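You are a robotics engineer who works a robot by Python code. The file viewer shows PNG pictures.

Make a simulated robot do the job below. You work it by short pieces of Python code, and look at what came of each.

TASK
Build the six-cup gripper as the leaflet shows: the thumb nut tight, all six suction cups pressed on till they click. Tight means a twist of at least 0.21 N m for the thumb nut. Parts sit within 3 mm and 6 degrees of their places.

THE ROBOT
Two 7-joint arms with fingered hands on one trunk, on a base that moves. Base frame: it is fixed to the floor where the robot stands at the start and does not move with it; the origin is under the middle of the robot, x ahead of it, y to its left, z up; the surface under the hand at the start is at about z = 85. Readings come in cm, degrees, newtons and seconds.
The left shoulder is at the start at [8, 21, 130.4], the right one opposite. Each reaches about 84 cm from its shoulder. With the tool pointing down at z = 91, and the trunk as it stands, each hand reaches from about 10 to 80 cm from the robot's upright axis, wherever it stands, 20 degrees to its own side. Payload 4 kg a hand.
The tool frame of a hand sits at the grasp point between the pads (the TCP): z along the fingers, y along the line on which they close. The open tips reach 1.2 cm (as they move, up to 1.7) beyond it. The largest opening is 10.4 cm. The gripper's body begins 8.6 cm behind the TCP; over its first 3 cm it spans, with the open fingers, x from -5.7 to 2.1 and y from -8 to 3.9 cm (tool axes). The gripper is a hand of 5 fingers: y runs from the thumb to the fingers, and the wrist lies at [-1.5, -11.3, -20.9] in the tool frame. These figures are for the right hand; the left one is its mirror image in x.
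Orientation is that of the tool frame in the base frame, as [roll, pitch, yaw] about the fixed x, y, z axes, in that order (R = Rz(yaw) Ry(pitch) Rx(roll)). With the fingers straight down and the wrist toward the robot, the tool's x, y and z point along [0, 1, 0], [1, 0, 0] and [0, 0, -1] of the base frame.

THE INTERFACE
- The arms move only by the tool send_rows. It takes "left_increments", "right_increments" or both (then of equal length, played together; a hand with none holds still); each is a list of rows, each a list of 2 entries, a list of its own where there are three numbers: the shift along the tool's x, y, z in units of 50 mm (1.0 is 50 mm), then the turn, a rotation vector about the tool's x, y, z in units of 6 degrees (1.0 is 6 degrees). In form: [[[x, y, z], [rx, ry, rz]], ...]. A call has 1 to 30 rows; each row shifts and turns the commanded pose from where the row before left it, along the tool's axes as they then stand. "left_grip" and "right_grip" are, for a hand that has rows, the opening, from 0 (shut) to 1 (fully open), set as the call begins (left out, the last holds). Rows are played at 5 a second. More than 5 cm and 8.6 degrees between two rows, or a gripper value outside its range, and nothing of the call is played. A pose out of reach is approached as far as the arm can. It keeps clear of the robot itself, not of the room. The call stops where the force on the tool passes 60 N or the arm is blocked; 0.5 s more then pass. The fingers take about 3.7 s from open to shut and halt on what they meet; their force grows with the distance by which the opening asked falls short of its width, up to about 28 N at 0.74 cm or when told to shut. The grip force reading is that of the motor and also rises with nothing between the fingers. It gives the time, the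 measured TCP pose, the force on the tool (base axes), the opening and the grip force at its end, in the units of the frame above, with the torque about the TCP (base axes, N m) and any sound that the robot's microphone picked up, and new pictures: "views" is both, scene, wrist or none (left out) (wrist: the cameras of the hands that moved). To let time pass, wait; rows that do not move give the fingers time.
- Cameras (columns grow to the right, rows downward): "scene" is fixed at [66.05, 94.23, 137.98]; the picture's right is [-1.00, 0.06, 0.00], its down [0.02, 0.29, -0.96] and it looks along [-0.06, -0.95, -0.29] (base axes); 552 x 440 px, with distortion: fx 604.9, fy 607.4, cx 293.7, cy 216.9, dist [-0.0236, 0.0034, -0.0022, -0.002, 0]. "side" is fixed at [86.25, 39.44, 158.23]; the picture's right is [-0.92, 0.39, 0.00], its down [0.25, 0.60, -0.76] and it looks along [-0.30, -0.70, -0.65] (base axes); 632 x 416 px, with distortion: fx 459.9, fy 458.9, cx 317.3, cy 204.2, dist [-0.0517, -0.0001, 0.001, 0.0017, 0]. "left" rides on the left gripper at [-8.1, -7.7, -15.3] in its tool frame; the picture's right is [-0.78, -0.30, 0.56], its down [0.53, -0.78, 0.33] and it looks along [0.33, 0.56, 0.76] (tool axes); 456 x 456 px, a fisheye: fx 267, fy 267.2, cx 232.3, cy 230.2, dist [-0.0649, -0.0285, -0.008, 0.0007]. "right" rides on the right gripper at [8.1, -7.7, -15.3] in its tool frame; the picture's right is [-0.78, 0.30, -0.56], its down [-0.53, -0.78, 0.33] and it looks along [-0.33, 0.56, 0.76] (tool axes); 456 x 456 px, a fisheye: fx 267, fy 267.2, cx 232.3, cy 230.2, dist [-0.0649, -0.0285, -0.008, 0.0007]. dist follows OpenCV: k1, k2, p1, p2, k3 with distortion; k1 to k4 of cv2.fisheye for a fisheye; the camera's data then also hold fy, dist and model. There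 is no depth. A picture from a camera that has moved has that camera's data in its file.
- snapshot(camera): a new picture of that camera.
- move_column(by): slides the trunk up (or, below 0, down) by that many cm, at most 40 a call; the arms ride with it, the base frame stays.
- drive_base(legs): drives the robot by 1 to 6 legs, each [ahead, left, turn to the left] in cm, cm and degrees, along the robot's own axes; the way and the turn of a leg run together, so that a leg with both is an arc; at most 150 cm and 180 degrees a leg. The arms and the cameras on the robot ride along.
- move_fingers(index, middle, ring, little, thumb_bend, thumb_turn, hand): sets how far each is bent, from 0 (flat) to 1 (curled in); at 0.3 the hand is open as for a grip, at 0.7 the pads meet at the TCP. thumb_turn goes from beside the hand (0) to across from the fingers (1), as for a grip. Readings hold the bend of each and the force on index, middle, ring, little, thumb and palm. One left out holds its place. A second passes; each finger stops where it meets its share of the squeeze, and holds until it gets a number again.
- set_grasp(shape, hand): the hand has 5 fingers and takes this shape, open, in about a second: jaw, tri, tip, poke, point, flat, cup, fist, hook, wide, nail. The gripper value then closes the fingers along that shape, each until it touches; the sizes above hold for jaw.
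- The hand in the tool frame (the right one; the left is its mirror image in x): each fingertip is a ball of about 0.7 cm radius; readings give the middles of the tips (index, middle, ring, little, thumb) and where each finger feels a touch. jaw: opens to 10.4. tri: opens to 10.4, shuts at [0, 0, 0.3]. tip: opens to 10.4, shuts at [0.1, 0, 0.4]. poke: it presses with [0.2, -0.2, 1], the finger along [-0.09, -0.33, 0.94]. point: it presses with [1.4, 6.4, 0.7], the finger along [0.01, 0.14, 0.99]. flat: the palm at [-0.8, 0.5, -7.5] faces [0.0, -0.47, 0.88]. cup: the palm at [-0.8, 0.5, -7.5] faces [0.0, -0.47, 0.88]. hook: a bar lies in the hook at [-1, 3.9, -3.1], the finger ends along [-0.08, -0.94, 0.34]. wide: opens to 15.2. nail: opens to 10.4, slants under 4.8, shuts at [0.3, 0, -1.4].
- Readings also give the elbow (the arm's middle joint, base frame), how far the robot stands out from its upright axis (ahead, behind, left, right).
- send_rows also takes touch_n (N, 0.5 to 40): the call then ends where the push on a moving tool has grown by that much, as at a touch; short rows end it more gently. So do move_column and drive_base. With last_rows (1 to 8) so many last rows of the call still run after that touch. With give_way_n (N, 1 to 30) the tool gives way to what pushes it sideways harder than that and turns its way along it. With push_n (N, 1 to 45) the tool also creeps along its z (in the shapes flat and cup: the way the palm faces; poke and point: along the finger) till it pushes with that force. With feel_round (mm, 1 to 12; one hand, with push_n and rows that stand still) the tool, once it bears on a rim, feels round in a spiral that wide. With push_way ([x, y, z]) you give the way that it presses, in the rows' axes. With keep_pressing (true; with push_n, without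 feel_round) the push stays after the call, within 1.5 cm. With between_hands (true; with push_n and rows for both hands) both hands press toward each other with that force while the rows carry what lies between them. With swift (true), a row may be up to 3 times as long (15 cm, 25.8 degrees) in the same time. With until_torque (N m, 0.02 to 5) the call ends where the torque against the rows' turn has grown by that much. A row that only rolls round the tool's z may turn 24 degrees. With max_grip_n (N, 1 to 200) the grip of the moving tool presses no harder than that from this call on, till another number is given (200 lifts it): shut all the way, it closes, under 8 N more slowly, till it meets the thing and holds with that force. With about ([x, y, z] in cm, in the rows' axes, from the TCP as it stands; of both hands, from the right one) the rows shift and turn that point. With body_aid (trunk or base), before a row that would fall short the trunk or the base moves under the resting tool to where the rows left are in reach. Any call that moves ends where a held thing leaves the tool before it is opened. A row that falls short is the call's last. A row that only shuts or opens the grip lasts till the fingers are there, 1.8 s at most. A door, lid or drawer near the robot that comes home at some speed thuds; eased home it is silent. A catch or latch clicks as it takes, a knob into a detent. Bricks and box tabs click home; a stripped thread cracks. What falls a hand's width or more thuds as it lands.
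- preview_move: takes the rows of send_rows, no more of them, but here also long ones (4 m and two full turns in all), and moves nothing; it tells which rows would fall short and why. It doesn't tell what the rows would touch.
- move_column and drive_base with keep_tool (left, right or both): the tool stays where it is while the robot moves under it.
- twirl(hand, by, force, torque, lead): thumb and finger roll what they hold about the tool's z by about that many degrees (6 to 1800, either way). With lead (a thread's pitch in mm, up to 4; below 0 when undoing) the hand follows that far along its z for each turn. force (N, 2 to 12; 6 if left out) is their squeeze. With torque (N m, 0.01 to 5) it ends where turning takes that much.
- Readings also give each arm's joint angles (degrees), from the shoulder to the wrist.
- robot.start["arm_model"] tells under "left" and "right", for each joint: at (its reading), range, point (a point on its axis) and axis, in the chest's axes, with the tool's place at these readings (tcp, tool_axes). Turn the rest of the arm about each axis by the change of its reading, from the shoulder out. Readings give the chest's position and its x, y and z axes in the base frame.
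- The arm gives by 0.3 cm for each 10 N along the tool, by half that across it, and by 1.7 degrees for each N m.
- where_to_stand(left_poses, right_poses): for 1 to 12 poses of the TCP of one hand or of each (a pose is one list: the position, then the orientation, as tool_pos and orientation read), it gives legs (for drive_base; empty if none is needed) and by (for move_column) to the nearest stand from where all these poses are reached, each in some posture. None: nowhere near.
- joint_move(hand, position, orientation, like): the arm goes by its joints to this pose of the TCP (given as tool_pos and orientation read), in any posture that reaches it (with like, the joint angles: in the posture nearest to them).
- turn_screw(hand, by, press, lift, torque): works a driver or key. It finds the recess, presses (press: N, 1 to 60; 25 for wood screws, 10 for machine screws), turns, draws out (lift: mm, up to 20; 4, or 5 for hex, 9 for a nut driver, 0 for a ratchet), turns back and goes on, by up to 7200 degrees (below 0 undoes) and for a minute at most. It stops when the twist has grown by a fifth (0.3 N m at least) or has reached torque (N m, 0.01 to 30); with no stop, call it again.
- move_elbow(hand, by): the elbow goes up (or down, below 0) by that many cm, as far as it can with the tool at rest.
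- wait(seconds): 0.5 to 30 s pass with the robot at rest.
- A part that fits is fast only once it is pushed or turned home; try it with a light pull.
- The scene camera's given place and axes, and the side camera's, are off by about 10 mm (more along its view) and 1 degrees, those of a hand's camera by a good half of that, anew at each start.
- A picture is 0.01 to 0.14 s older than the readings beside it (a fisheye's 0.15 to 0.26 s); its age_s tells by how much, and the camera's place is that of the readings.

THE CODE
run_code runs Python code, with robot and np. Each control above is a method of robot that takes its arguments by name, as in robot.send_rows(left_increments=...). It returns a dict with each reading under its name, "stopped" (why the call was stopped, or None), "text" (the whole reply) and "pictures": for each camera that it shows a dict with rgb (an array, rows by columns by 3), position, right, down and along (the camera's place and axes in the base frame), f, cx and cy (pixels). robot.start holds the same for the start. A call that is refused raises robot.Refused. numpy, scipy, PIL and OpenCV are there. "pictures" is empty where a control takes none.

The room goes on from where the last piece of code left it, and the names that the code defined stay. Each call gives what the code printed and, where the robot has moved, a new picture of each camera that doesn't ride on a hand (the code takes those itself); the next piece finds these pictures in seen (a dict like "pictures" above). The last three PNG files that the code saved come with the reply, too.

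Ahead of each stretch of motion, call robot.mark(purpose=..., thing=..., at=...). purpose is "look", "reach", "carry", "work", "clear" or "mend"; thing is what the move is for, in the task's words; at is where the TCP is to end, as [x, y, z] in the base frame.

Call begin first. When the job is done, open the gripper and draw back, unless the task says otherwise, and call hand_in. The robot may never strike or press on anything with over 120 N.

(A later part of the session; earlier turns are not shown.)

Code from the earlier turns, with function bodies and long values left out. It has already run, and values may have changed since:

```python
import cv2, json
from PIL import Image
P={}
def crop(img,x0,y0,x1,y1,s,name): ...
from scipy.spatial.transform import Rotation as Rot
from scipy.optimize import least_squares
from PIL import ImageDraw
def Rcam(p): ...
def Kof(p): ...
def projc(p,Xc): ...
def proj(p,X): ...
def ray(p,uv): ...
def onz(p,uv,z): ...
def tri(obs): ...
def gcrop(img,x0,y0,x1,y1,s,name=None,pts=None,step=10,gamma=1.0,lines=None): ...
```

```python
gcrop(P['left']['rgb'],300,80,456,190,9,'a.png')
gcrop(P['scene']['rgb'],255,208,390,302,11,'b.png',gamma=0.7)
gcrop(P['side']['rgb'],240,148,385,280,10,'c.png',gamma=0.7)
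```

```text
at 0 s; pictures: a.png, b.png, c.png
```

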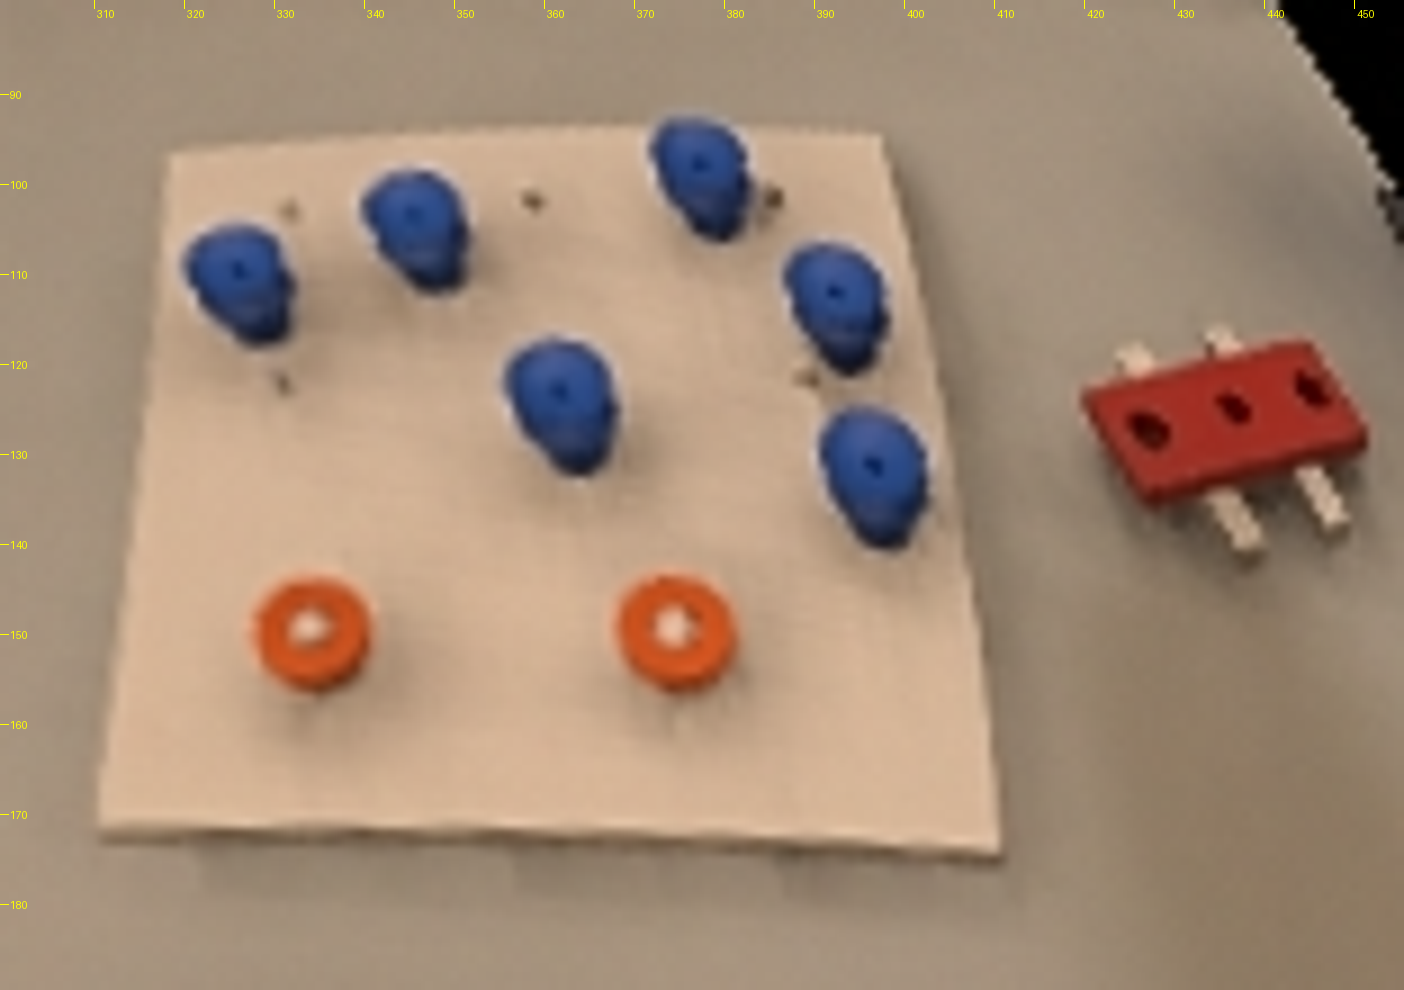

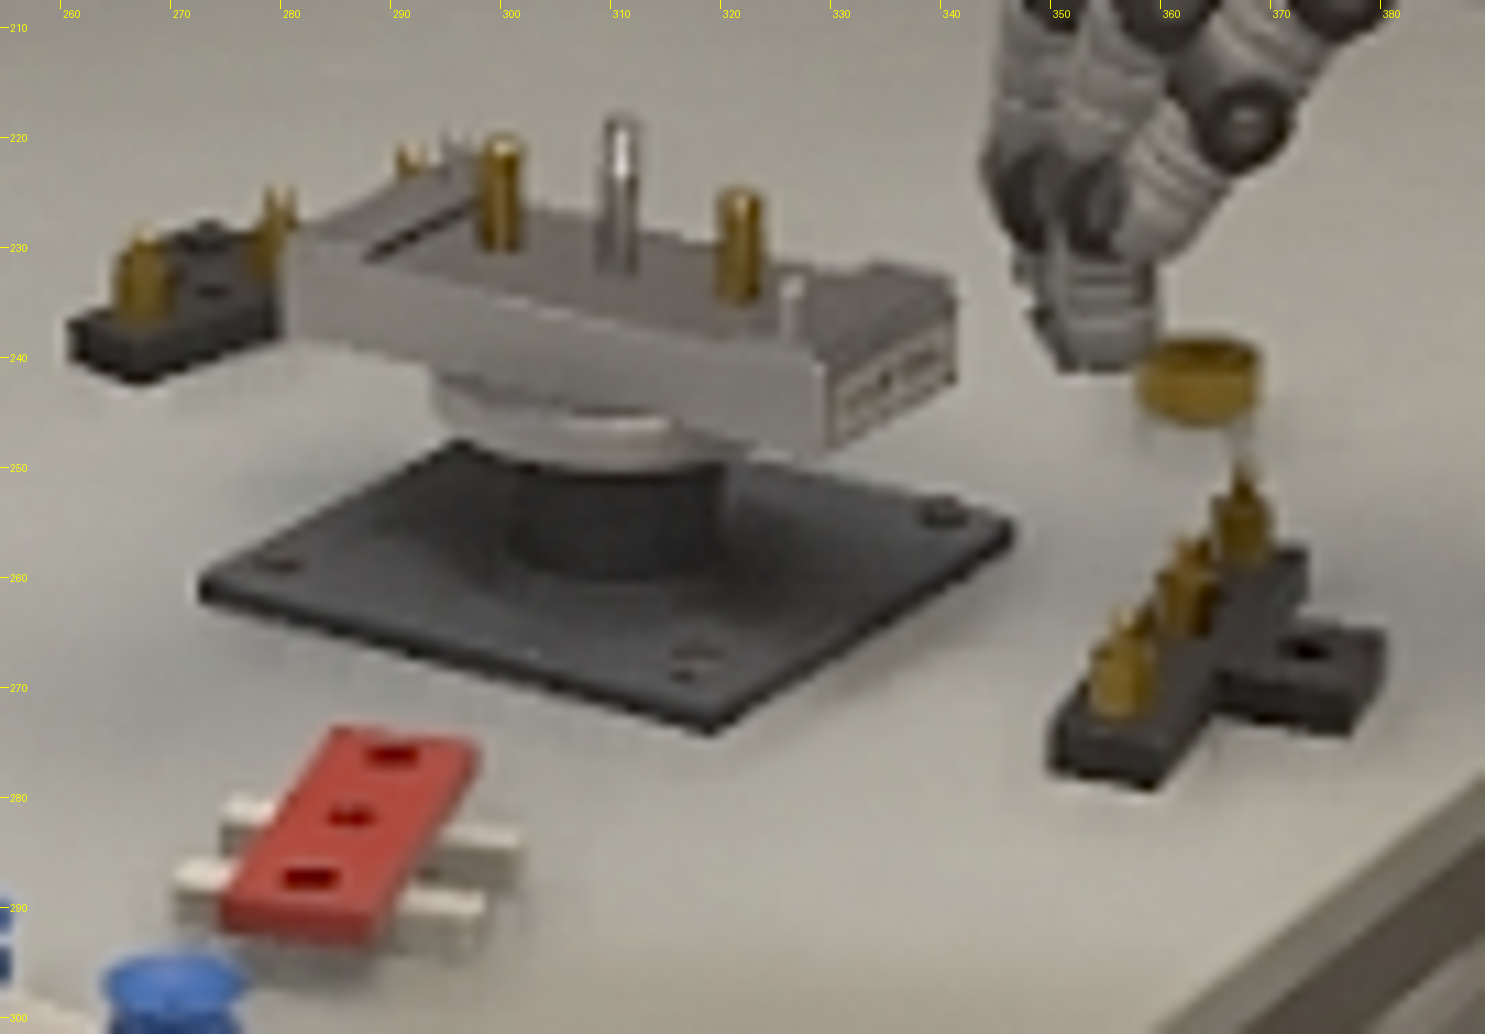

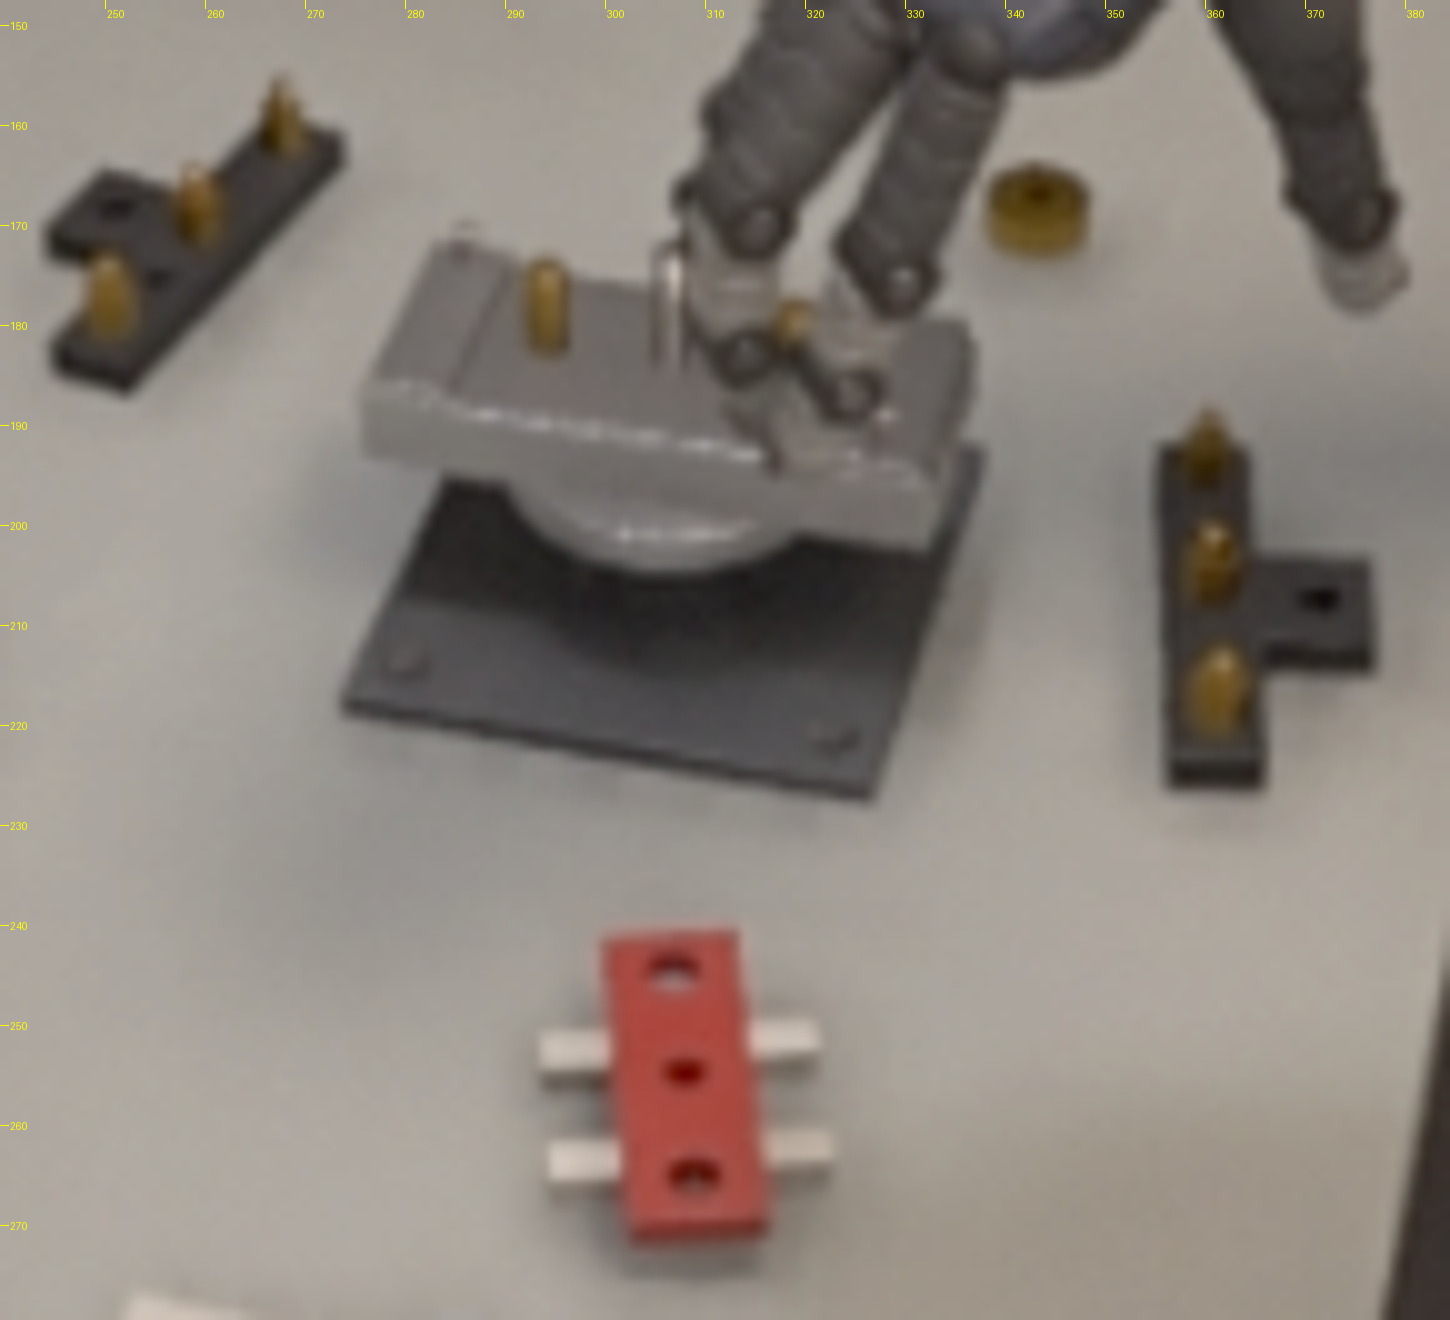

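```python
gcrop(P['right']['rgb'],160,320,345,445,8,'a.png',gamma=0.7)
gcrop(P['right']['rgb'],150,232,225,302,14,'b.png',gamma=0.8)
# leaflet rectified
def rect(p,corn,W=1400,H=950):
    # corn: 3D corners TL,TR,BR,BL
    u,v=np.meshgrid(np.linspace(0,1,W),np.linspace(0,1,H))
    X=(corn[0]*((1-u)*(1-v))[...,None]+corn[1]*(u*(1-v))[...,None]+corn[2]*(u*v)[...,None]+corn[3]*((1-u)*v)[...,None]).reshape(-1,3)
    uv=proj(p,X).reshape(H,W,2).astype(np.float32)
    return cv2.remap(np.asarray(p['rgb']),uv[...,0],uv[...,1],cv2.INTER_CUBIC)
def px(x0,y0,s): return lambda X,Y:np.array([x0+X/s-.5,y0+Y/s-.5])
f1=px(25,130,5);f2=px(0,95,4)
cs=[tri([(P['scene'],f1(*a)),(P['side'],f2(*b))]) for a,b in [((60,203),(42,580)),((838,44),(632,42)),((1080,612),(945,462)),((375,928),(570,1066))]]
print(cs)
corn=np.array([c[0] for c in cs])
Image.fromarray(rect(P['scene'],corn)).save('c.png')
```

```text
[(array([108.56018264, -19.88704201, 112.70892137]), [array([-6.1,  0.8]), array([ 3.9, -2.3])]), (array([ 82.66132058, -53.41510091, 112.2447239 ]), [array([-4.5,  2.4]), array([ 3.3, -2.9])]), (array([ 71.15585577, -44.25803728,  86.18006808]), [array([-3.5,  1.8]), array([ 2.9, -2.5])]), (array([ 97.11027562, -11.26440248,  86.58158902]), [array([-5.2,  1.1]), array([ 4. , -2.7])])]
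at 0 s; pictures: a.png, b.png, c.png
```

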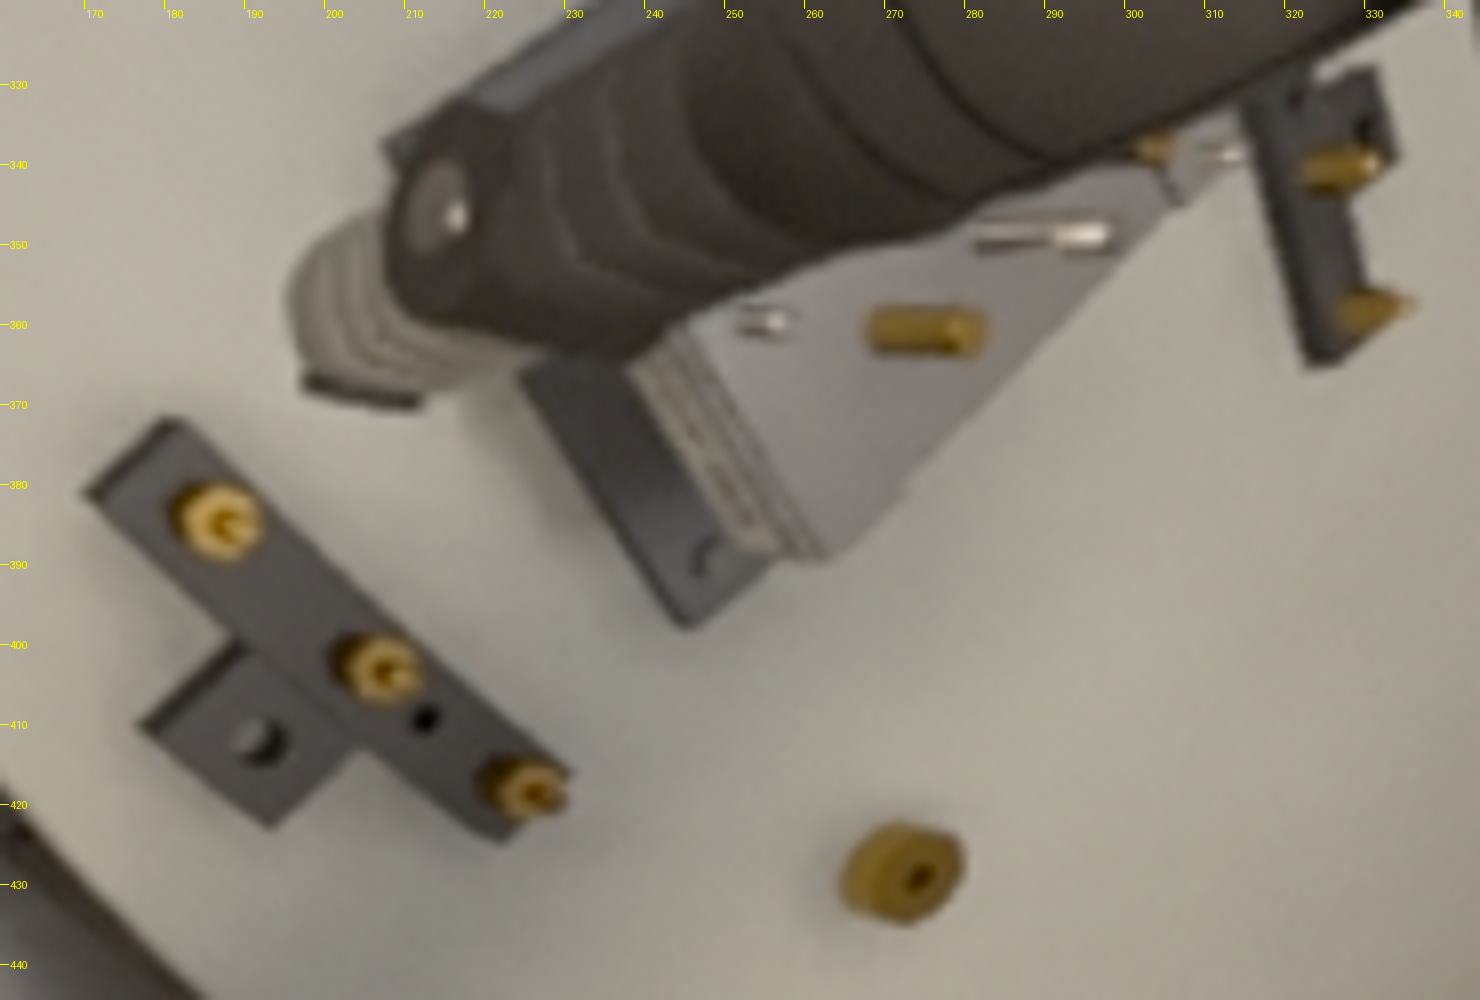

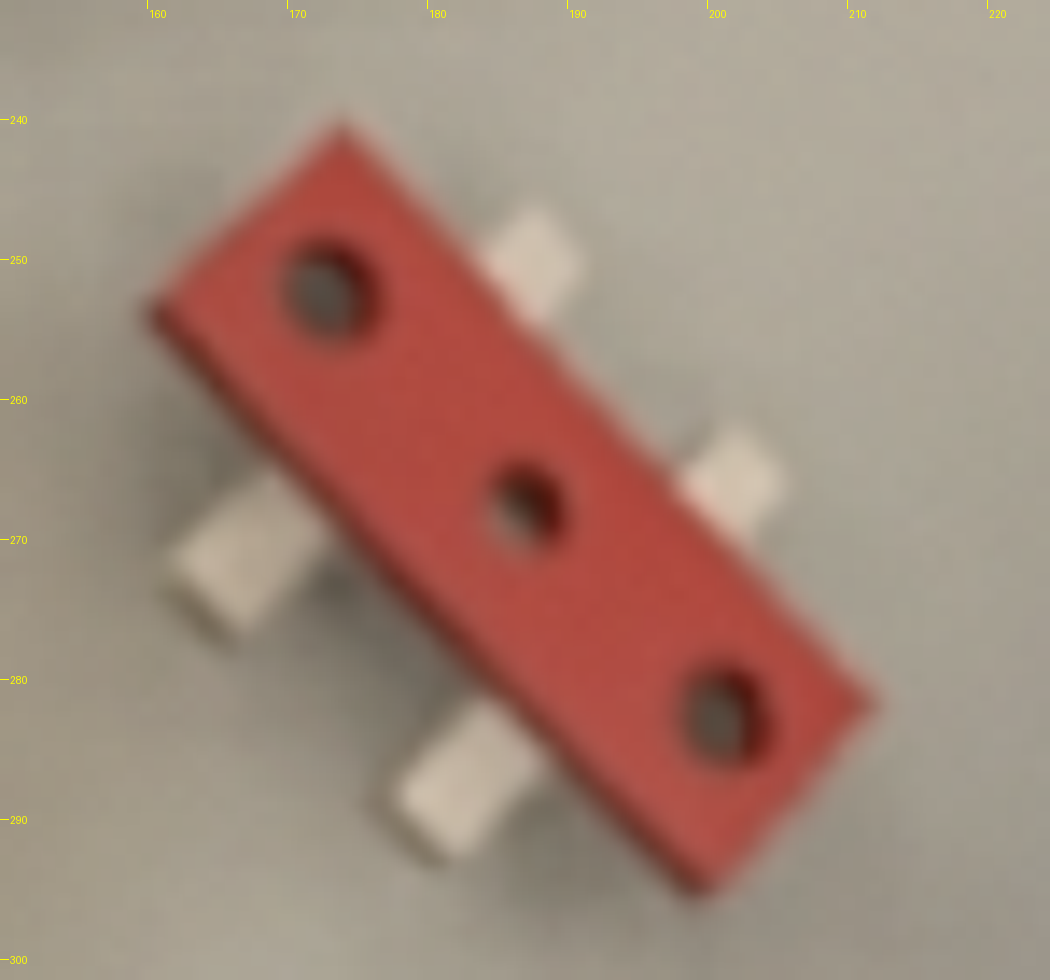

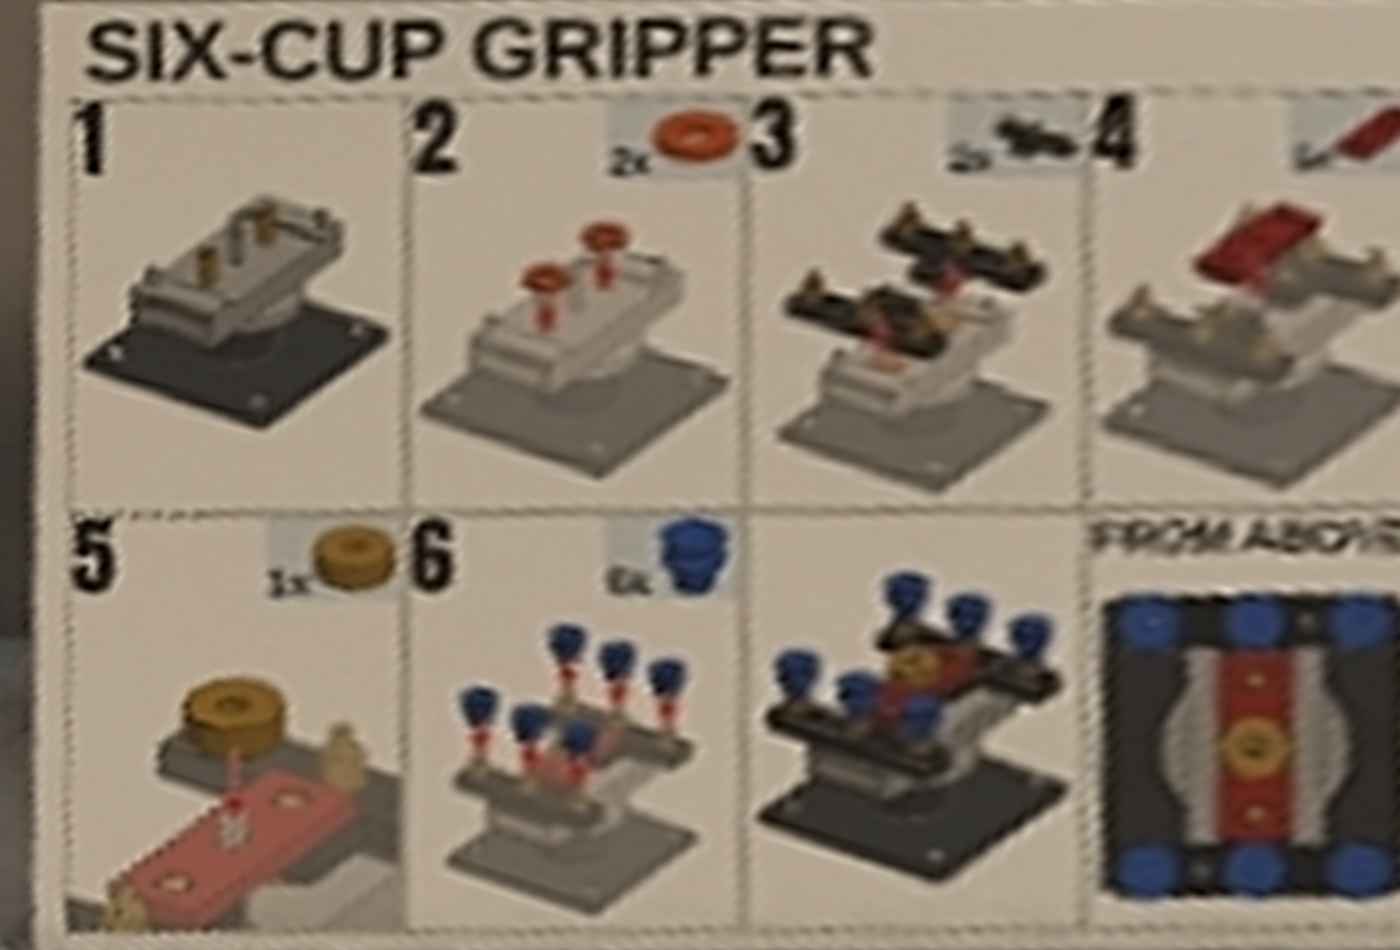

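```python
def Rof(o): return Rot.from_euler('xyz',o,degrees=True).as_matrix()
VIEWS={}  # name -> (cam, pic)
for c in P: VIEWS[c+'0']=(c,P[c])
OBS=[]
def add(view,f,d,sig=0.4):
    for k,v in d.items(): OBS.append((view,k,f(*v) if f else np.array(v,float),sig))
add('scene0',px(150,275,9),dict(A=(50,450),B=(828,768),C=(1441,371),c1=(385,390),c2=(486,291),c3=(665,155),c4=(900,157),c5=(1088,214),c6=(802,307),r1=(838,526),r2=(1092,373)),0.3)
add('side0',px(205,270,9),dict(A=(53,815),B=(1090,1107),C=(1327,272),D=(438,66),c1=(424,720),c2=(437,516),c3=(494,215),c4=(729,158),c5=(955,202),c6=(765,449),r1=(958,779),r2=(1070,445)),0.3)
add('right0',px(60,105,9),dict(A=(998,103),B=(80,220),C=(297,1222),D=(1355,905),c1=(789,162),c2=(926,329),c3=(1142,650),c4=(997,840),c5=(730,920),c6=(700,521),r1=(313,333),r2=(410,720)),0.3)
add('left0',px(300,80,9),dict(A=(168,153),B=(98,828),C=(1001,850),D=(881,135),c1=(239,270),c2=(414,213),c3=(700,163),c4=(836,291),c5=(873,464),c6=(560,390),r1=(310,627),r2=(673,626),h1=(1149,429),h2=(1234,408),h3=(1311,389)),0.3)
f=px(255,208,11)
add('scene0',f,dict(h1=(311,878),h2=(351,817),h3=(392,755),Ntab=(1305,650)),0.3)
add('scene0',f,dict(pF=(500,143),st=(621,122),pN=(741,196),pFb=(500,245),pNb=(741,298),stb=(619,270),k1=(200,578),k2=(714,713),k3=(1016,522),nut=(1200,353),N1=(1127,610),N2=(1190,540),N3=(1243,465),Ftab=(207,238),F3=(145,232),F2=(279,188),F1=(411,148),Fd=(212,290)),0.6)
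f=px(240,148,10)
add('side0',f,dict(h1=(694,1175),h2=(684,1072),h3=(674,971),Ntab=(1319,599),Ftab=(117,209),nut=(1038,193),Fd=(157,277)),0.3)
add('side0',f,dict(pF=(547,268),st=(672,250),pN=(795,310),pFb=(548,345),stb=(672,362),k1=(342,703),k2=(875,790),k3=(985,448),N1=(1222,655),N2=(1215,528),N3=(1209,412),F3=(107,258),F2=(195,168),F1=(282,78)),0.6)
f=px(160,320,8)
add('right0',f,dict(nut=(920,877),Ntab=(261,742),Fd=(1297,98)),0.3)
add('right0',f,dict(pN=(966,332),pNb=(885,330),st=(1103,235),stb=(985,237),k2=(383,147),k3=(688,630),N1=(232,525),N2=(396,675),N3=(548,795),Ftab=(1365,130),F2=(1378,163),F1=(1412,302)),0.6)
add('right0',px(150,232,14),dict(h1=(333,292),h2=(528,505),h3=(725,715)),0.3)
add('scene0',px(25,130,5),dict(L1=(60,203),L2=(838,44),L3=(1080,612),L4=(375,928)),0.8)
add('side0',px(0,95,4),dict(L1=(42,580),L2=(632,42),L3=(945,462),L4=(570,1066)),0.8)
add('right0',px(-456,0,2),dict(L1=(1552,98),L2=(1755,427),L4=(1332,209)),1.0)
add('left0',px(0,0,2),dict(L4=(617,143)),1.0)
CAMS=['scene','side','left','right']
CAL={c:np.zeros(6) for c in CAMS}
def corr(p,d):
    R=Rcam(p); q=dict(p); q['position']=np.asarray(p['position'])+R@d[:3]
    R2=R@Rot.from_rotvec(np.radians(d[3:])).as_matrix()
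    q['right'],q['down'],q['along']=R2.T
    return q
SAMEZ=[['A','B','C','D'],['c1','c2','c3','c4','c5','c6'],['r1','r2'],['h1','h2','h3'],['k1','k2','k3'],['pF','pN'],['pFb','pNb','stb'],['N1','N2','N3','F1','F2','F3'],['Ntab','Ftab','Fd','Nd']]
SAMEXY=[('pF','pFb'),('pN','pNb'),('st','stb')]
KNOWN=[] # (name, xyz, sig3)
PTS={}
def bundle(verbose=True):
    from collections import defaultdict
    by=defaultdict(list)
    for v,k,uv,s in OBS: by[k].append((v,uv))
    kn={k[0]:k for k in KNOWN}
    names=[k for k in by if len(by[k])>=2 or k in kn]
    X0=[]
    for k in names:
        if k in PTS: X0.append(PTS[k])
        elif k in kn and len(by[k])<2: X0.append(kn[k][1])
        else: X0.append(tri([(corr(VIEWS[v][1],CAL[VIEWS[v][0]]),uv) for v,uv in by[k]])[0])
    idx={k:i for i,k in enumerate(names)}
    hv=[v for v in VIEWS if VIEWS[v][0] in('left','right') and any(o[0]==v for o in OBS)]
    vo={v:[o for o in OBS if o[0]==v and o[1] in idx] for v in VIEWS}
    n0=24+6*len(hv)
    def res(x,det=False):
        cal={c:x[6*i:6*i+6] for i,c in enumerate(CAMS)}; X=x[n0:].reshape(-1,3); r=[]; D=[]
        for v,os_ in vo.items():
            if not os_: continue
            c,p=VIEWS[v]; d=cal[c].copy()
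            if v in hv:
                e=x[24+6*hv.index(v):][:6]; d=d+e; r.append(e/np.array([.03,.03,.03,.07,.07,.07]))
            e=proj(corr(p,d),X[[idx[o[1]] for o in os_]])-np.array([o[2] for o in os_])
            r.append((e/np.array([o[3] for o in os_])[:,None]).ravel())
            if det: D+= [(v,o[1],np.round(ee,1)) for o,ee in zip(os_,e) if np.hypot(*ee)>2.2*o[3]]
        for c in CAMS:
            s=np.array([.7,.7,1.2,.7,.7,.7])*(1 if c in('scene','side') else .55); r.append(cal[c]/s)
        for g in SAMEZ:
            g=[idx[k] for k in g if k in idx]
            if len(g)>1: r.append((X[g,2]-X[g,2].mean())/0.02)
        for a,b in SAMEXY:
            if a in idx and b in idx: r.append((X[idx[a],:2]-X[idx[b],:2])/0.02)
        for k,xyz,s in KNOWN:
            if k in idx: r.append((X[idx[k]]-xyz)/np.asarray(s))
        return D if det else np.concatenate(r)
    x0=np.concatenate([CAL[c] for c in CAMS]+[np.zeros(6*len(hv))]+X0)
    s=least_squares(res,x0,loss='soft_l1',f_scale=2.0)
    for i,c in enumerate(CAMS): CAL[c]=s.x[6*i:6*i+6]
    sd=np.sqrt(np.diag(np.linalg.pinv(s.jac.T@s.jac)))
    for k in names: PTS[k]=s.x[n0:].reshape(-1,3)[idx[k]]
    print('cost',round(s.cost,1),len(s.fun),res(s.x,True))
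    for i,c in enumerate(CAMS): print(c,np.round(CAL[c],2),np.round(sd[6*i:6*i+6],2))
    if verbose:
        for k in names: print(k,np.round(PTS[k],2),np.round(sd[n0:].reshape(-1,3)[idx[k]],2))
bundle()
```

```text
cost 19.1 320 []
scene [-0.7  -0.46  0.04 -0.52 -0.29 -0.58] [0.45 0.4  0.9  0.13 0.23 0.15]
side [ 0.26 -0.07 -0.18 -0.02  0.19 -0.41] [0.41 0.38 0.62 0.17 0.22 0.2 ]
left [ 0.15  0.18 -0.25 -0.43  0.29  0.23] [0.3  0.29 0.38 0.24 0.24 0.22]
right [-0.07 -0.1   0.28  0.03 -0.18 -0.01] [0.3  0.31 0.38 0.19 0.2  0.2 ]
A [86.17 -6.48 86.12] [0.49 0.34 0.51]
B [70.05  6.48 86.12] [0.37 0.3  0.51]
C [57.64 -8.87 86.11] [0.33 0.32 0.51]
c1 [79.09 -4.52 88.22] [0.44 0.32 0.49]
c2 [77.5  -8.86 88.22] [0.43 0.34 0.49]
c3 [ 74.16 -15.63  88.21] [0.42 0.37 0.49]
c4 [ 69.03 -15.21  88.22] [0.39 0.36 0.49]
c5 [ 64.98 -12.21  88.22] [0.36 0.34 0.49]
c6 [70.93 -7.88 88.23] [0.39 0.33 0.49]
r1 [70.01  0.21 87.62] [0.38 0.3  0.49]
r2 [65.01 -5.96 87.62] [0.36 0.32 0.49]
D [ 73.74 -21.84  86.12] [0.43 0.41 0.51]
h1 [ 62.33 -19.62  87.14] [0.36 0.38 0.51]
h2 [ 61.44 -22.42  87.14] [0.37 0.4  0.51]
h3 [ 60.52 -25.28  87.14] [0.37 0.42 0.51]
Ntab [ 41.44 -31.45  86.57] [0.36 0.48 0.53]
pF [ 57.47 -40.64  94.54] [0.39 0.57 0.48]
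st [ 55.03 -38.88  95.51] [0.38 0.54 0.47]
pN [ 52.68 -37.12  94.54] [0.37 0.53 0.48]
pFb [ 57.47 -40.64  92.37] [0.39 0.57 0.49]
pNb [ 52.68 -37.12  92.37] [0.37 0.53 0.49]
stb [ 55.03 -38.88  92.37] [0.38 0.54 0.49]
k1 [ 64.   -37.41  86.  ] [0.42 0.58 0.54]
k2 [ 53.68 -29.86  86.  ] [0.36 0.47 0.54]
k3 [ 46.14 -40.19  86.  ] [0.38 0.57 0.54]
nut [ 40.79 -48.56  86.84] [0.41 0.69 0.58]
N1 [ 45.7  -28.34  88.71] [0.36 0.46 0.52]
N2 [ 43.81 -32.32  88.71] [0.37 0.49 0.52]
N3 [ 42.   -36.33  88.71] [0.38 0.53 0.52]
Ftab [ 63.42 -57.51  86.57] [0.45 0.72 0.53]
F3 [ 64.94 -52.6   88.71] [0.46 0.71 0.52]
F2 [ 61.72 -55.55  88.71] [0.45 0.72 0.52]
F1 [ 58.44 -58.52  88.71] [0.44 0.75 0.52]
Fd [ 63.36 -54.19  86.58] [0.44 0.68 0.53]
L1 [109.08 -20.25 111.69] [0.68 0.48 0.4 ]
L2 [ 83.15 -52.83 111.75] [0.54 0.7  0.41]
L3 [ 71.56 -43.53  85.88] [0.48 0.86 0.66]
L4 [ 97.33 -10.96  85.94] [0.59 0.41 0.54]
at 0 s; pictures: none, as the robot has not moved
```

```python
from scipy.spatial.transform import Slerp
from scipy.interpolate import PchipInterpolator
LAST=dict(robot.start)
def upd(r):
    for k,v in r.items():
        if k!='pictures': LAST[k]=v
    return r
def pose(): return np.array(LAST['right_tool_pos'],float),Rof(LAST['right_orientation'])
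def Rdown(ydir): return Rof([180,0,90+ydir])
def show(r,full=False):
    if full: print('\n'.join(l for l in r['text'].split('\n') if not l.startswith('left_'))); return
    skip=('left_','chest','stands','robot x','right_elbow','right_shape','right_bend')
    print('\n'.join(l for l in r['text'].split('\n') if not l.startswith(skip)))
def rows_from(ps,Rs):
    p,R=pose(); rows=[]
    for q,S in zip(ps,Rs):
        rows.append([(R.T@(q-p)/5).tolist(),(np.degrees(Rot.from_matrix(R.T@S).as_rotvec())/6).tolist()]); p,R=q,S
    return rows
def path(wps,R1=None,step=2.5,rstep=6,blend=3.0,rot_span=(0,1),nmin=2):
    p0,R0=pose(); R1=R0 if R1 is None else R1
    W=[p0]+[np.array(w,float) for w in wps]; pts=[W[0]]
    for i in range(1,len(W)-1):
        a,b,c=W[i-1],W[i],W[i+1]; la=np.linalg.norm(b-a); lc=np.linalg.norm(c-b)
        s=b+(a-b)/la*min(blend,la*.5); e=b+(c-b)/lc*min(blend,lc*.5)
        pts+=[(1-t)**2*s+2*t*(1-t)*b+t*t*e for t in np.linspace(0,1,15)]
    pts.append(W[-1]); pts=np.array(pts)
    L=np.r_[0,np.cumsum(np.linalg.norm(np.diff(pts,axis=0),axis=1)+1e-9)]
    ang=np.degrees(Rot.from_matrix(R0.T@R1).magnitude())
    n=int(min(30,max(nmin,np.ceil(1.3*L[-1]/step),np.ceil(1.3*ang/rstep/(rot_span[1]-rot_span[0])))))
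    t=np.arange(1,n+1)/n; s=0.4*t+0.6*(3*t*t-2*t**3)
    ps=np.stack([np.interp(s*L[-1],L,pts[:,k]) for k in range(3)],1)
    sr=np.clip((s-rot_span[0])/(rot_span[1]-rot_span[0]),0,1)
    Rs=Slerp([0,1],Rot.from_matrix([R0,R1]))(sr).as_matrix()
    return rows_from(ps,Rs)
def go(wps,R1=None,grip=None,step=2.5,rstep=6,blend=3.0,rot_span=(0,1),nmin=2,still=0,**kw):
    rows=path(wps,R1,step,rstep,blend,rot_span,nmin)
    rows=rows+[[[0,0,0],[0,0,0]]]*min(still,30-len(rows))
    if grip is not None: kw['right_grip']=grip
    return upd(robot.send_rows(right_increments=rows,**kw))
Z=[[0,0,0],[0,0,0]]
def snap(name,cams=('right',)):
    for c in cams:
        VIEWS[c+name]=(c,robot.snapshot(camera=c)['pictures'][c])
def V(n): return corr(VIEWS[n][1],CAL[VIEWS[n][0]])
def ps(k,yd,z=None): 
    p=PTS[k].copy()
    if z: p[2]=z
    return list(p)+[180,0,90+yd]
for nm,L in dict(rings=[ps('r1',50),ps('r2',50),ps('pF',54),ps('pN',54),ps('pN',54,102)],bars=[ps('Ntab',65),ps('Ftab',42),ps('Ftab',42,99),ps('Ntab',65,99)],strap=[ps('h2',-18),ps('nut',0),ps('nut',0,100)],cups0=[ps('c%d'%i,0) for i in range(1,7)],cups30=[ps('c%d'%i,-30) for i in range(1,7)],cups20=[ps('c%d'%i,20) for i in range(1,7)]).items():
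    r=robot.where_to_stand(right_poses=L); print(nm,r['text'] if r else r)
```

```text
rings legs: [[15.0, 0.0, 0.0]]
by: 0.0
bars legs: [[15.0, -22.5, 0.0]]
by: 0.0
strap legs: []
by: 0.0
cups0 legs: [[15.0, 7.5, 0.0]]
by: -10.0
cups30 legs: [[22.5, 7.5, 0.0]]
by: 0.0
cups20 legs: [[15.0, 7.5, 0.0]]
by: -10.0
at 0 s; pictures: scene, side
```

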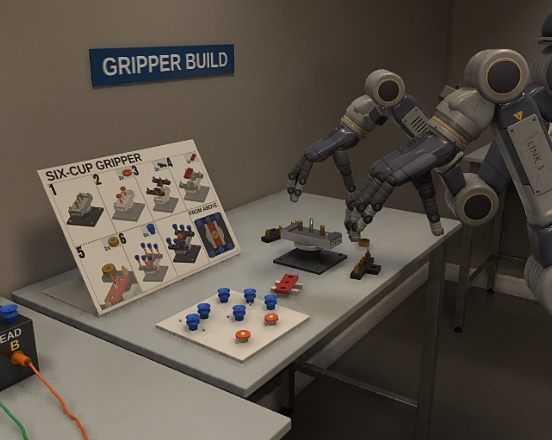

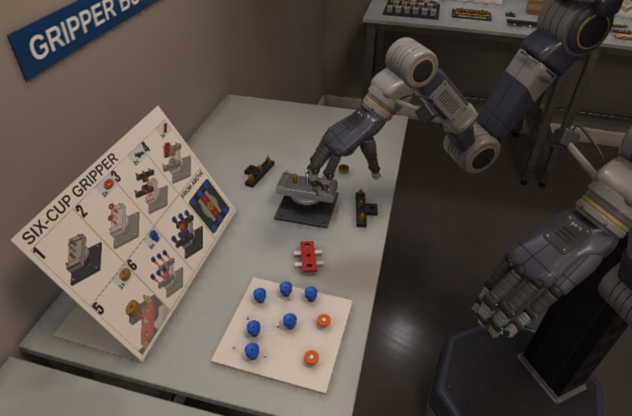

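```python
print('table edge',onz(V('side0'),[(408,119),(354,414),(226,94),(20,345)],85.6).round(1))
print('left cam table',onz(V('left0'),[(286,197),(455,200),(266,246),(295,41),(160,238)],85.6).round(1))
print('legs floor',onz(V('left0'),[(361,268),(339,286)],0).round(1), onz(V('scene0'),[(462,222),(245,392)],85.6).round(1))
print('base outline',onz(V('side0'),[(432,385),(450,338),(475,330),(590,345),(631,410)],20).round(1))
AM=robot.start['arm_model']
def fk(q,hand='right',allp=False):
    m=AM[hand]; R=np.eye(3); t=np.zeros(3); J=[]
    for i in range(7):
        a=np.array(m['axis'][i]); a/=np.linalg.norm(a); c=np.array(m['point'][i])
        J.append((R@c+t,R@a))
        Ri=Rot.from_rotvec(a*np.radians(q[i]-m['at'][i])).as_matrix()
        t=t+R@(c-Ri@c); R=R@Ri
    p=R@np.array(m['tcp'])+t; T=R@np.array(m['tool_axes']).T
    return (p,T,J) if allp else (p,T)
def ik(p,R,q0=None,hand='right',margin=4):
    m=AM[hand]; lo,hi=np.array(m['range']).T; lo=lo+margin;hi=hi-margin
    q=np.clip(np.array(m['at'] if q0 is None else q0,float),lo,hi)
    for it in range(80):
        a,T,J=fk(q,hand,True); e=np.r_[p-a,20*Rot.from_matrix(R@T.T).as_rotvec()]
        if np.linalg.norm(e)<0.02: break
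        Jm=np.array([np.r_[np.cross(ax,a-c),20*ax] for c,ax in J]).T
        for _ in range(2):
            dq=Jm.T@np.linalg.solve(Jm@Jm.T+1.0*np.eye(6),e)
            blk=((q<=lo)&(dq<0))|((q>=hi)&(dq>0)); Jm[:,blk]=0
        dq=np.degrees(dq); dq*=min(1,12/np.abs(dq).max()); q=np.clip(q+dq,lo,hi)
    return q,np.linalg.norm(e)
def ikw(p,yd,stand=(0,0,0,0),q0=None,hand='right'):
    Rb=Rot.from_euler('z',stand[2],degrees=True).as_matrix(); c=np.array([stand[0]+.3,stand[1],130.25+stand[3]])
    return ik(Rb.T@(np.array(p)-c),Rb.T@Rdown(yd),q0,hand)
T=[('r1',30),('r2',30),('pF',54),('pN',54),('Ntab',65),('Ftab',42),('h2',-18),('nut',0),('c1',0),('c3',0),('pF',-36),('pN',-36)]
for st in [(0,0,0,0),(0,0,0,-10),(10,0,0,0),(10,0,0,-8),(15,5,0,-5),(20,10,-20,-5),(25,10,-38,0)]:
    print(st)
    for k,yd in T:
        q,e=ikw(PTS[k],yd,st); print('  ',k,yd,q.round(0),round(e,1))
```

```text
table edge [[  10.3  -65.5   85.6]
 [  67.2   11.3   85.6]
 [  58.8 -103.4   85.6]
 [ 118.   -22.7   85.6]]
left cam table [[ 68.8  13.1  85.6]
 [ 48.6 -13.9  85.6]
 [ 62.4  20.7  85.6]
 [117.6 -19.6  85.6]
 [ 80.5  45.3  85.6]]
legs floor [[69.6  8.   0. ]
 [67.8 21.7 -0. ]] [[  9.7 -65.5  85.6]
 [ 69.3  14.9  85.6]]
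base outline [[ 23.  -12.9  20. ]
 [  7.5 -25.2  20. ]
 [ -2.6 -24.4  20. ]
 [-36.1  -3.3  20. ]
 [-29.7  19.5  20. ]]
(0, 0, 0, 0)
   r1 30 [-13.  61. -14.  15.  25. -40. -20.] 0.0
   r2 30 [ -3.  43. -16.  48.  22. -54. -20.] 0.0
   pF 54 [ 36.  55.  -5.  39.  41. -91. -85.] 0.0
   pN 54 [ 36.  42.  -5.  62.  41. -98. -79.] 0.0
   Ntab 65 [  38.   18.   -4.   80.   38. -102.  -93.] 0.0
   Ftab 42 [ 42.  66.  -1.   6.  41. -59. -99.] 6.8
   h2 -18 [  5.  29. -10.  67. -10. -62.  25.] 0.0
   nut 0 [ 46.  17.  10.  82.  28. -78. -57.] 0.0
   c1 0 [-13.  66. -16.   6.  -1. -30.  26.] 4.4
   c3 0 [ -2.  61. -11.  15.   5. -40.   8.] 0.0
   pF -36 [ 21.  32.  -1.  77. -10. -73.  16.] 0.0
   pN -36 [ 19.  22.  -3.  91. -11. -78.  18.] 0.0
(0, 0, 0, -10)
   r1 30 [-11.  61. -15.  35.  21. -59. -13.] 0.0
   r2 30 [ -2.  47. -15.  60.  21. -70. -15.] 0.0
   pF 54 [  36.   61.   -5.   47.   42. -102.  -76.] 0.0
   pN 54 [  36.   50.   -4.   68.   43. -110.  -69.] 0.0
   Ntab 65 [  55.   27.  -26.   91.   53. -111.  -75.] 0.0
   Ftab 42 [ 43.  75.  -1.   6.  39. -69. -93.] 4.9
   h2 -18 [  5.  35. -10.  78.  -8. -78.  21.] 0.0
   nut 0 [ 46.  24.   9.  93.  26. -94. -48.] 0.0
   c1 0 [-13.  76. -14.   6.   1. -42.  21.] 2.2
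   c3 0 [ -1.  61. -11.  35.   5. -59.   8.] 0.0
   pF -36 [ 21.  42.  -2.  83.  -9. -89.  14.] 0.0
   pN -36 [ 19.  34.  -3.  97. -10. -96.  15.] 0.0
(10, 0, 0, 0)
   r1 30 [ -8.  36. -20.  59.  15. -56.  -6.] 0.0
   r2 30 [  1.  23. -18.  77.  16. -63. -14.] 0.0
   pF 54 [  43.   38.   -3.   68.   40. -105.  -84.] 0.0
   pN 54 [  43.   27.   -1.   84.   40. -110.  -81.] 0.0
   Ntab 65 [  52.    4.   -6.   96.   37. -111. -101.] 0.0
   Ftab 42 [  50.   65.   -0.    6.   38.  -71. -104.] 2.4
   h2 -18 [  8.  10. -11.  91. -12. -66.  22.] 0.0
   nut 0 [ 51.   8.  19.  93.  32. -87. -69.] 0.0
   c1 0 [-12.  51. -15.  34.  -4. -51.  27.] 0.0
   c3 0 [  2.  35. -12.  61.   1. -58.  10.] 0.0
   pF -36 [ 25.  16.   0.  99.  -6. -79.   9.] 0.0
   pN -36 [ 24.   6.  -0. 111.  -8. -80.  11.] 0.0
(10, 0, 0, -8)
   r1 30 [ -7.  40. -19.  69.  15. -70.  -4.] 0.0
   r2 30 [  0.  28. -17.  86.  16. -77. -11.] 0.0
   pF 54 [  49.   45.  -13.   73.   51. -111.  -72.] 0.0
   pN 54 [  61.   38.  -28.   89.   60. -111.  -63.] 0.0
   Ntab 65 [ 103.   21.  -67.  106.   61. -110.  -78.] 0.0
   Ftab 42 [ 50.  73.  -0.   6.  38. -81. -98.] 0.8
   h2 -18 [  8.  16. -11. 101. -10. -82.  20.] 0.0
   nut 0 [  53.   14.   18.  102.   31. -101.  -61.] 0.0
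   c1 0 [-11.  53. -15.  46.  -2. -64.  24.] 0.0
   c3 0 [  2.  39. -12.  70.   2. -72.  10.] 0.0
   pF -36 [ 26.  26.   0. 105.  -6. -94.   8.] 0.0
   pN -36 [ 24.  17.  -1. 117.  -7. -98.   9.] 0.0
(15, 5, 0, -5)
   r1 30 [ -1.  26. -18.  82.  15. -71. -10.] 0.0
   r2 30 [  7.  15. -15.  96.  17. -76. -20.] 0.0
   pF 54 [  63.   43.  -21.   72.   55. -111.  -80.] 0.0
   pN 54 [  77.   37.  -36.   87.   63. -111.  -73.] 0.0
   Ntab 65 [ 103.   26.  -64.   94.   62. -111.  -88.] 3.3
   Ftab 42 [  57.   70.    0.    6.   36.  -80. -106.] 1.9
   h2 -18 [ 16.   4.  -7. 107.  -5. -75.   9.] 0.0
   nut 0 [  61.   18.   23.   92.   30. -102.  -75.] 0.0
   c1 0 [ -4.  39. -15.  64.  -2. -67.  19.] 0.0
   c3 0 [  9.  28. -10.  81.   4. -71.   2.] 0.0
   pF -36 [ 34.  19.   5. 107.   0. -89.  -3.] 0.0
   pN -36 [ 33.   9.   6. 119.   1. -91.  -3.] 0.0
(20, 10, -20, -5)
   r1 30 [-12.  31. -25.  78.  21. -70. -14.] 0.0
   r2 30 [ -2.  21. -22.  91.  23. -76. -24.] 0.0
   pF 54 [  35.   50.   -9.   57.   46. -110.  -88.] 0.0
   pN 54 [  49.   42.  -27.   75.   60. -111.  -79.] 0.0
   Ntab 65 [  84.   28.  -61.   91.   63. -110.  -93.] 0.0
   Ftab 42 [  36.   71.   -6.    6.   42.  -74. -106.] 4.8
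   h2 -18 [  7.  11. -13. 100.  -1. -74.   5.] 0.0
   nut 0 [ 50.  25.   9.  82.  33. -97. -71.] 0.0
   c1 0 [-17.  43. -21.  58.   5. -64.  16.] 0.0
   c3 0 [ -3.  33. -17.  73.  10. -69.  -0.] 0.0
   pF -36 [ 22.  26.  -3.  97.   3. -86.  -3.] 0.0
   pN -36 [ 23.  16.  -3. 110.   3. -90.  -3.] 0.0
(25, 10, -38, 0)
   r1 30 [-25.  33. -33.  67.  27. -59. -16.] 0.0
   r2 30 [-13.  22. -30.  80.  27. -66. -27.] 0.0
   pF 54 [  18.   52.  -16.   45.   50. -100.  -93.] 0.0
   pN 54 [  22.   40.  -16.   65.   49. -107.  -89.] 0.0
   Ntab 65 [  43.   20.  -31.   80.   46. -111. -106.] 0.0
   Ftab 42 [  17.   67.  -10.    6.   47.  -65. -108.] 7.1
   h2 -18 [ -4.  12. -21.  89.   1. -64.   6.] 0.0
   nut 0 [ 37.  25.  -1.  72.  36. -86. -73.] 0.0
   c1 0 [-33.  46. -28.  45.   9. -52.  18.] 0.0
   c3 0 [-17.  36. -25.  61.  14. -57.   1.] 0.0
   pF -36 [  9.  25. -11.  88.   5. -75.   0.] 0.0
   pN -36 [ 11.  14. -11. 101.   4. -79.  -2.] 0.0
at 0 s; pictures: none, as the robot has not moved
```

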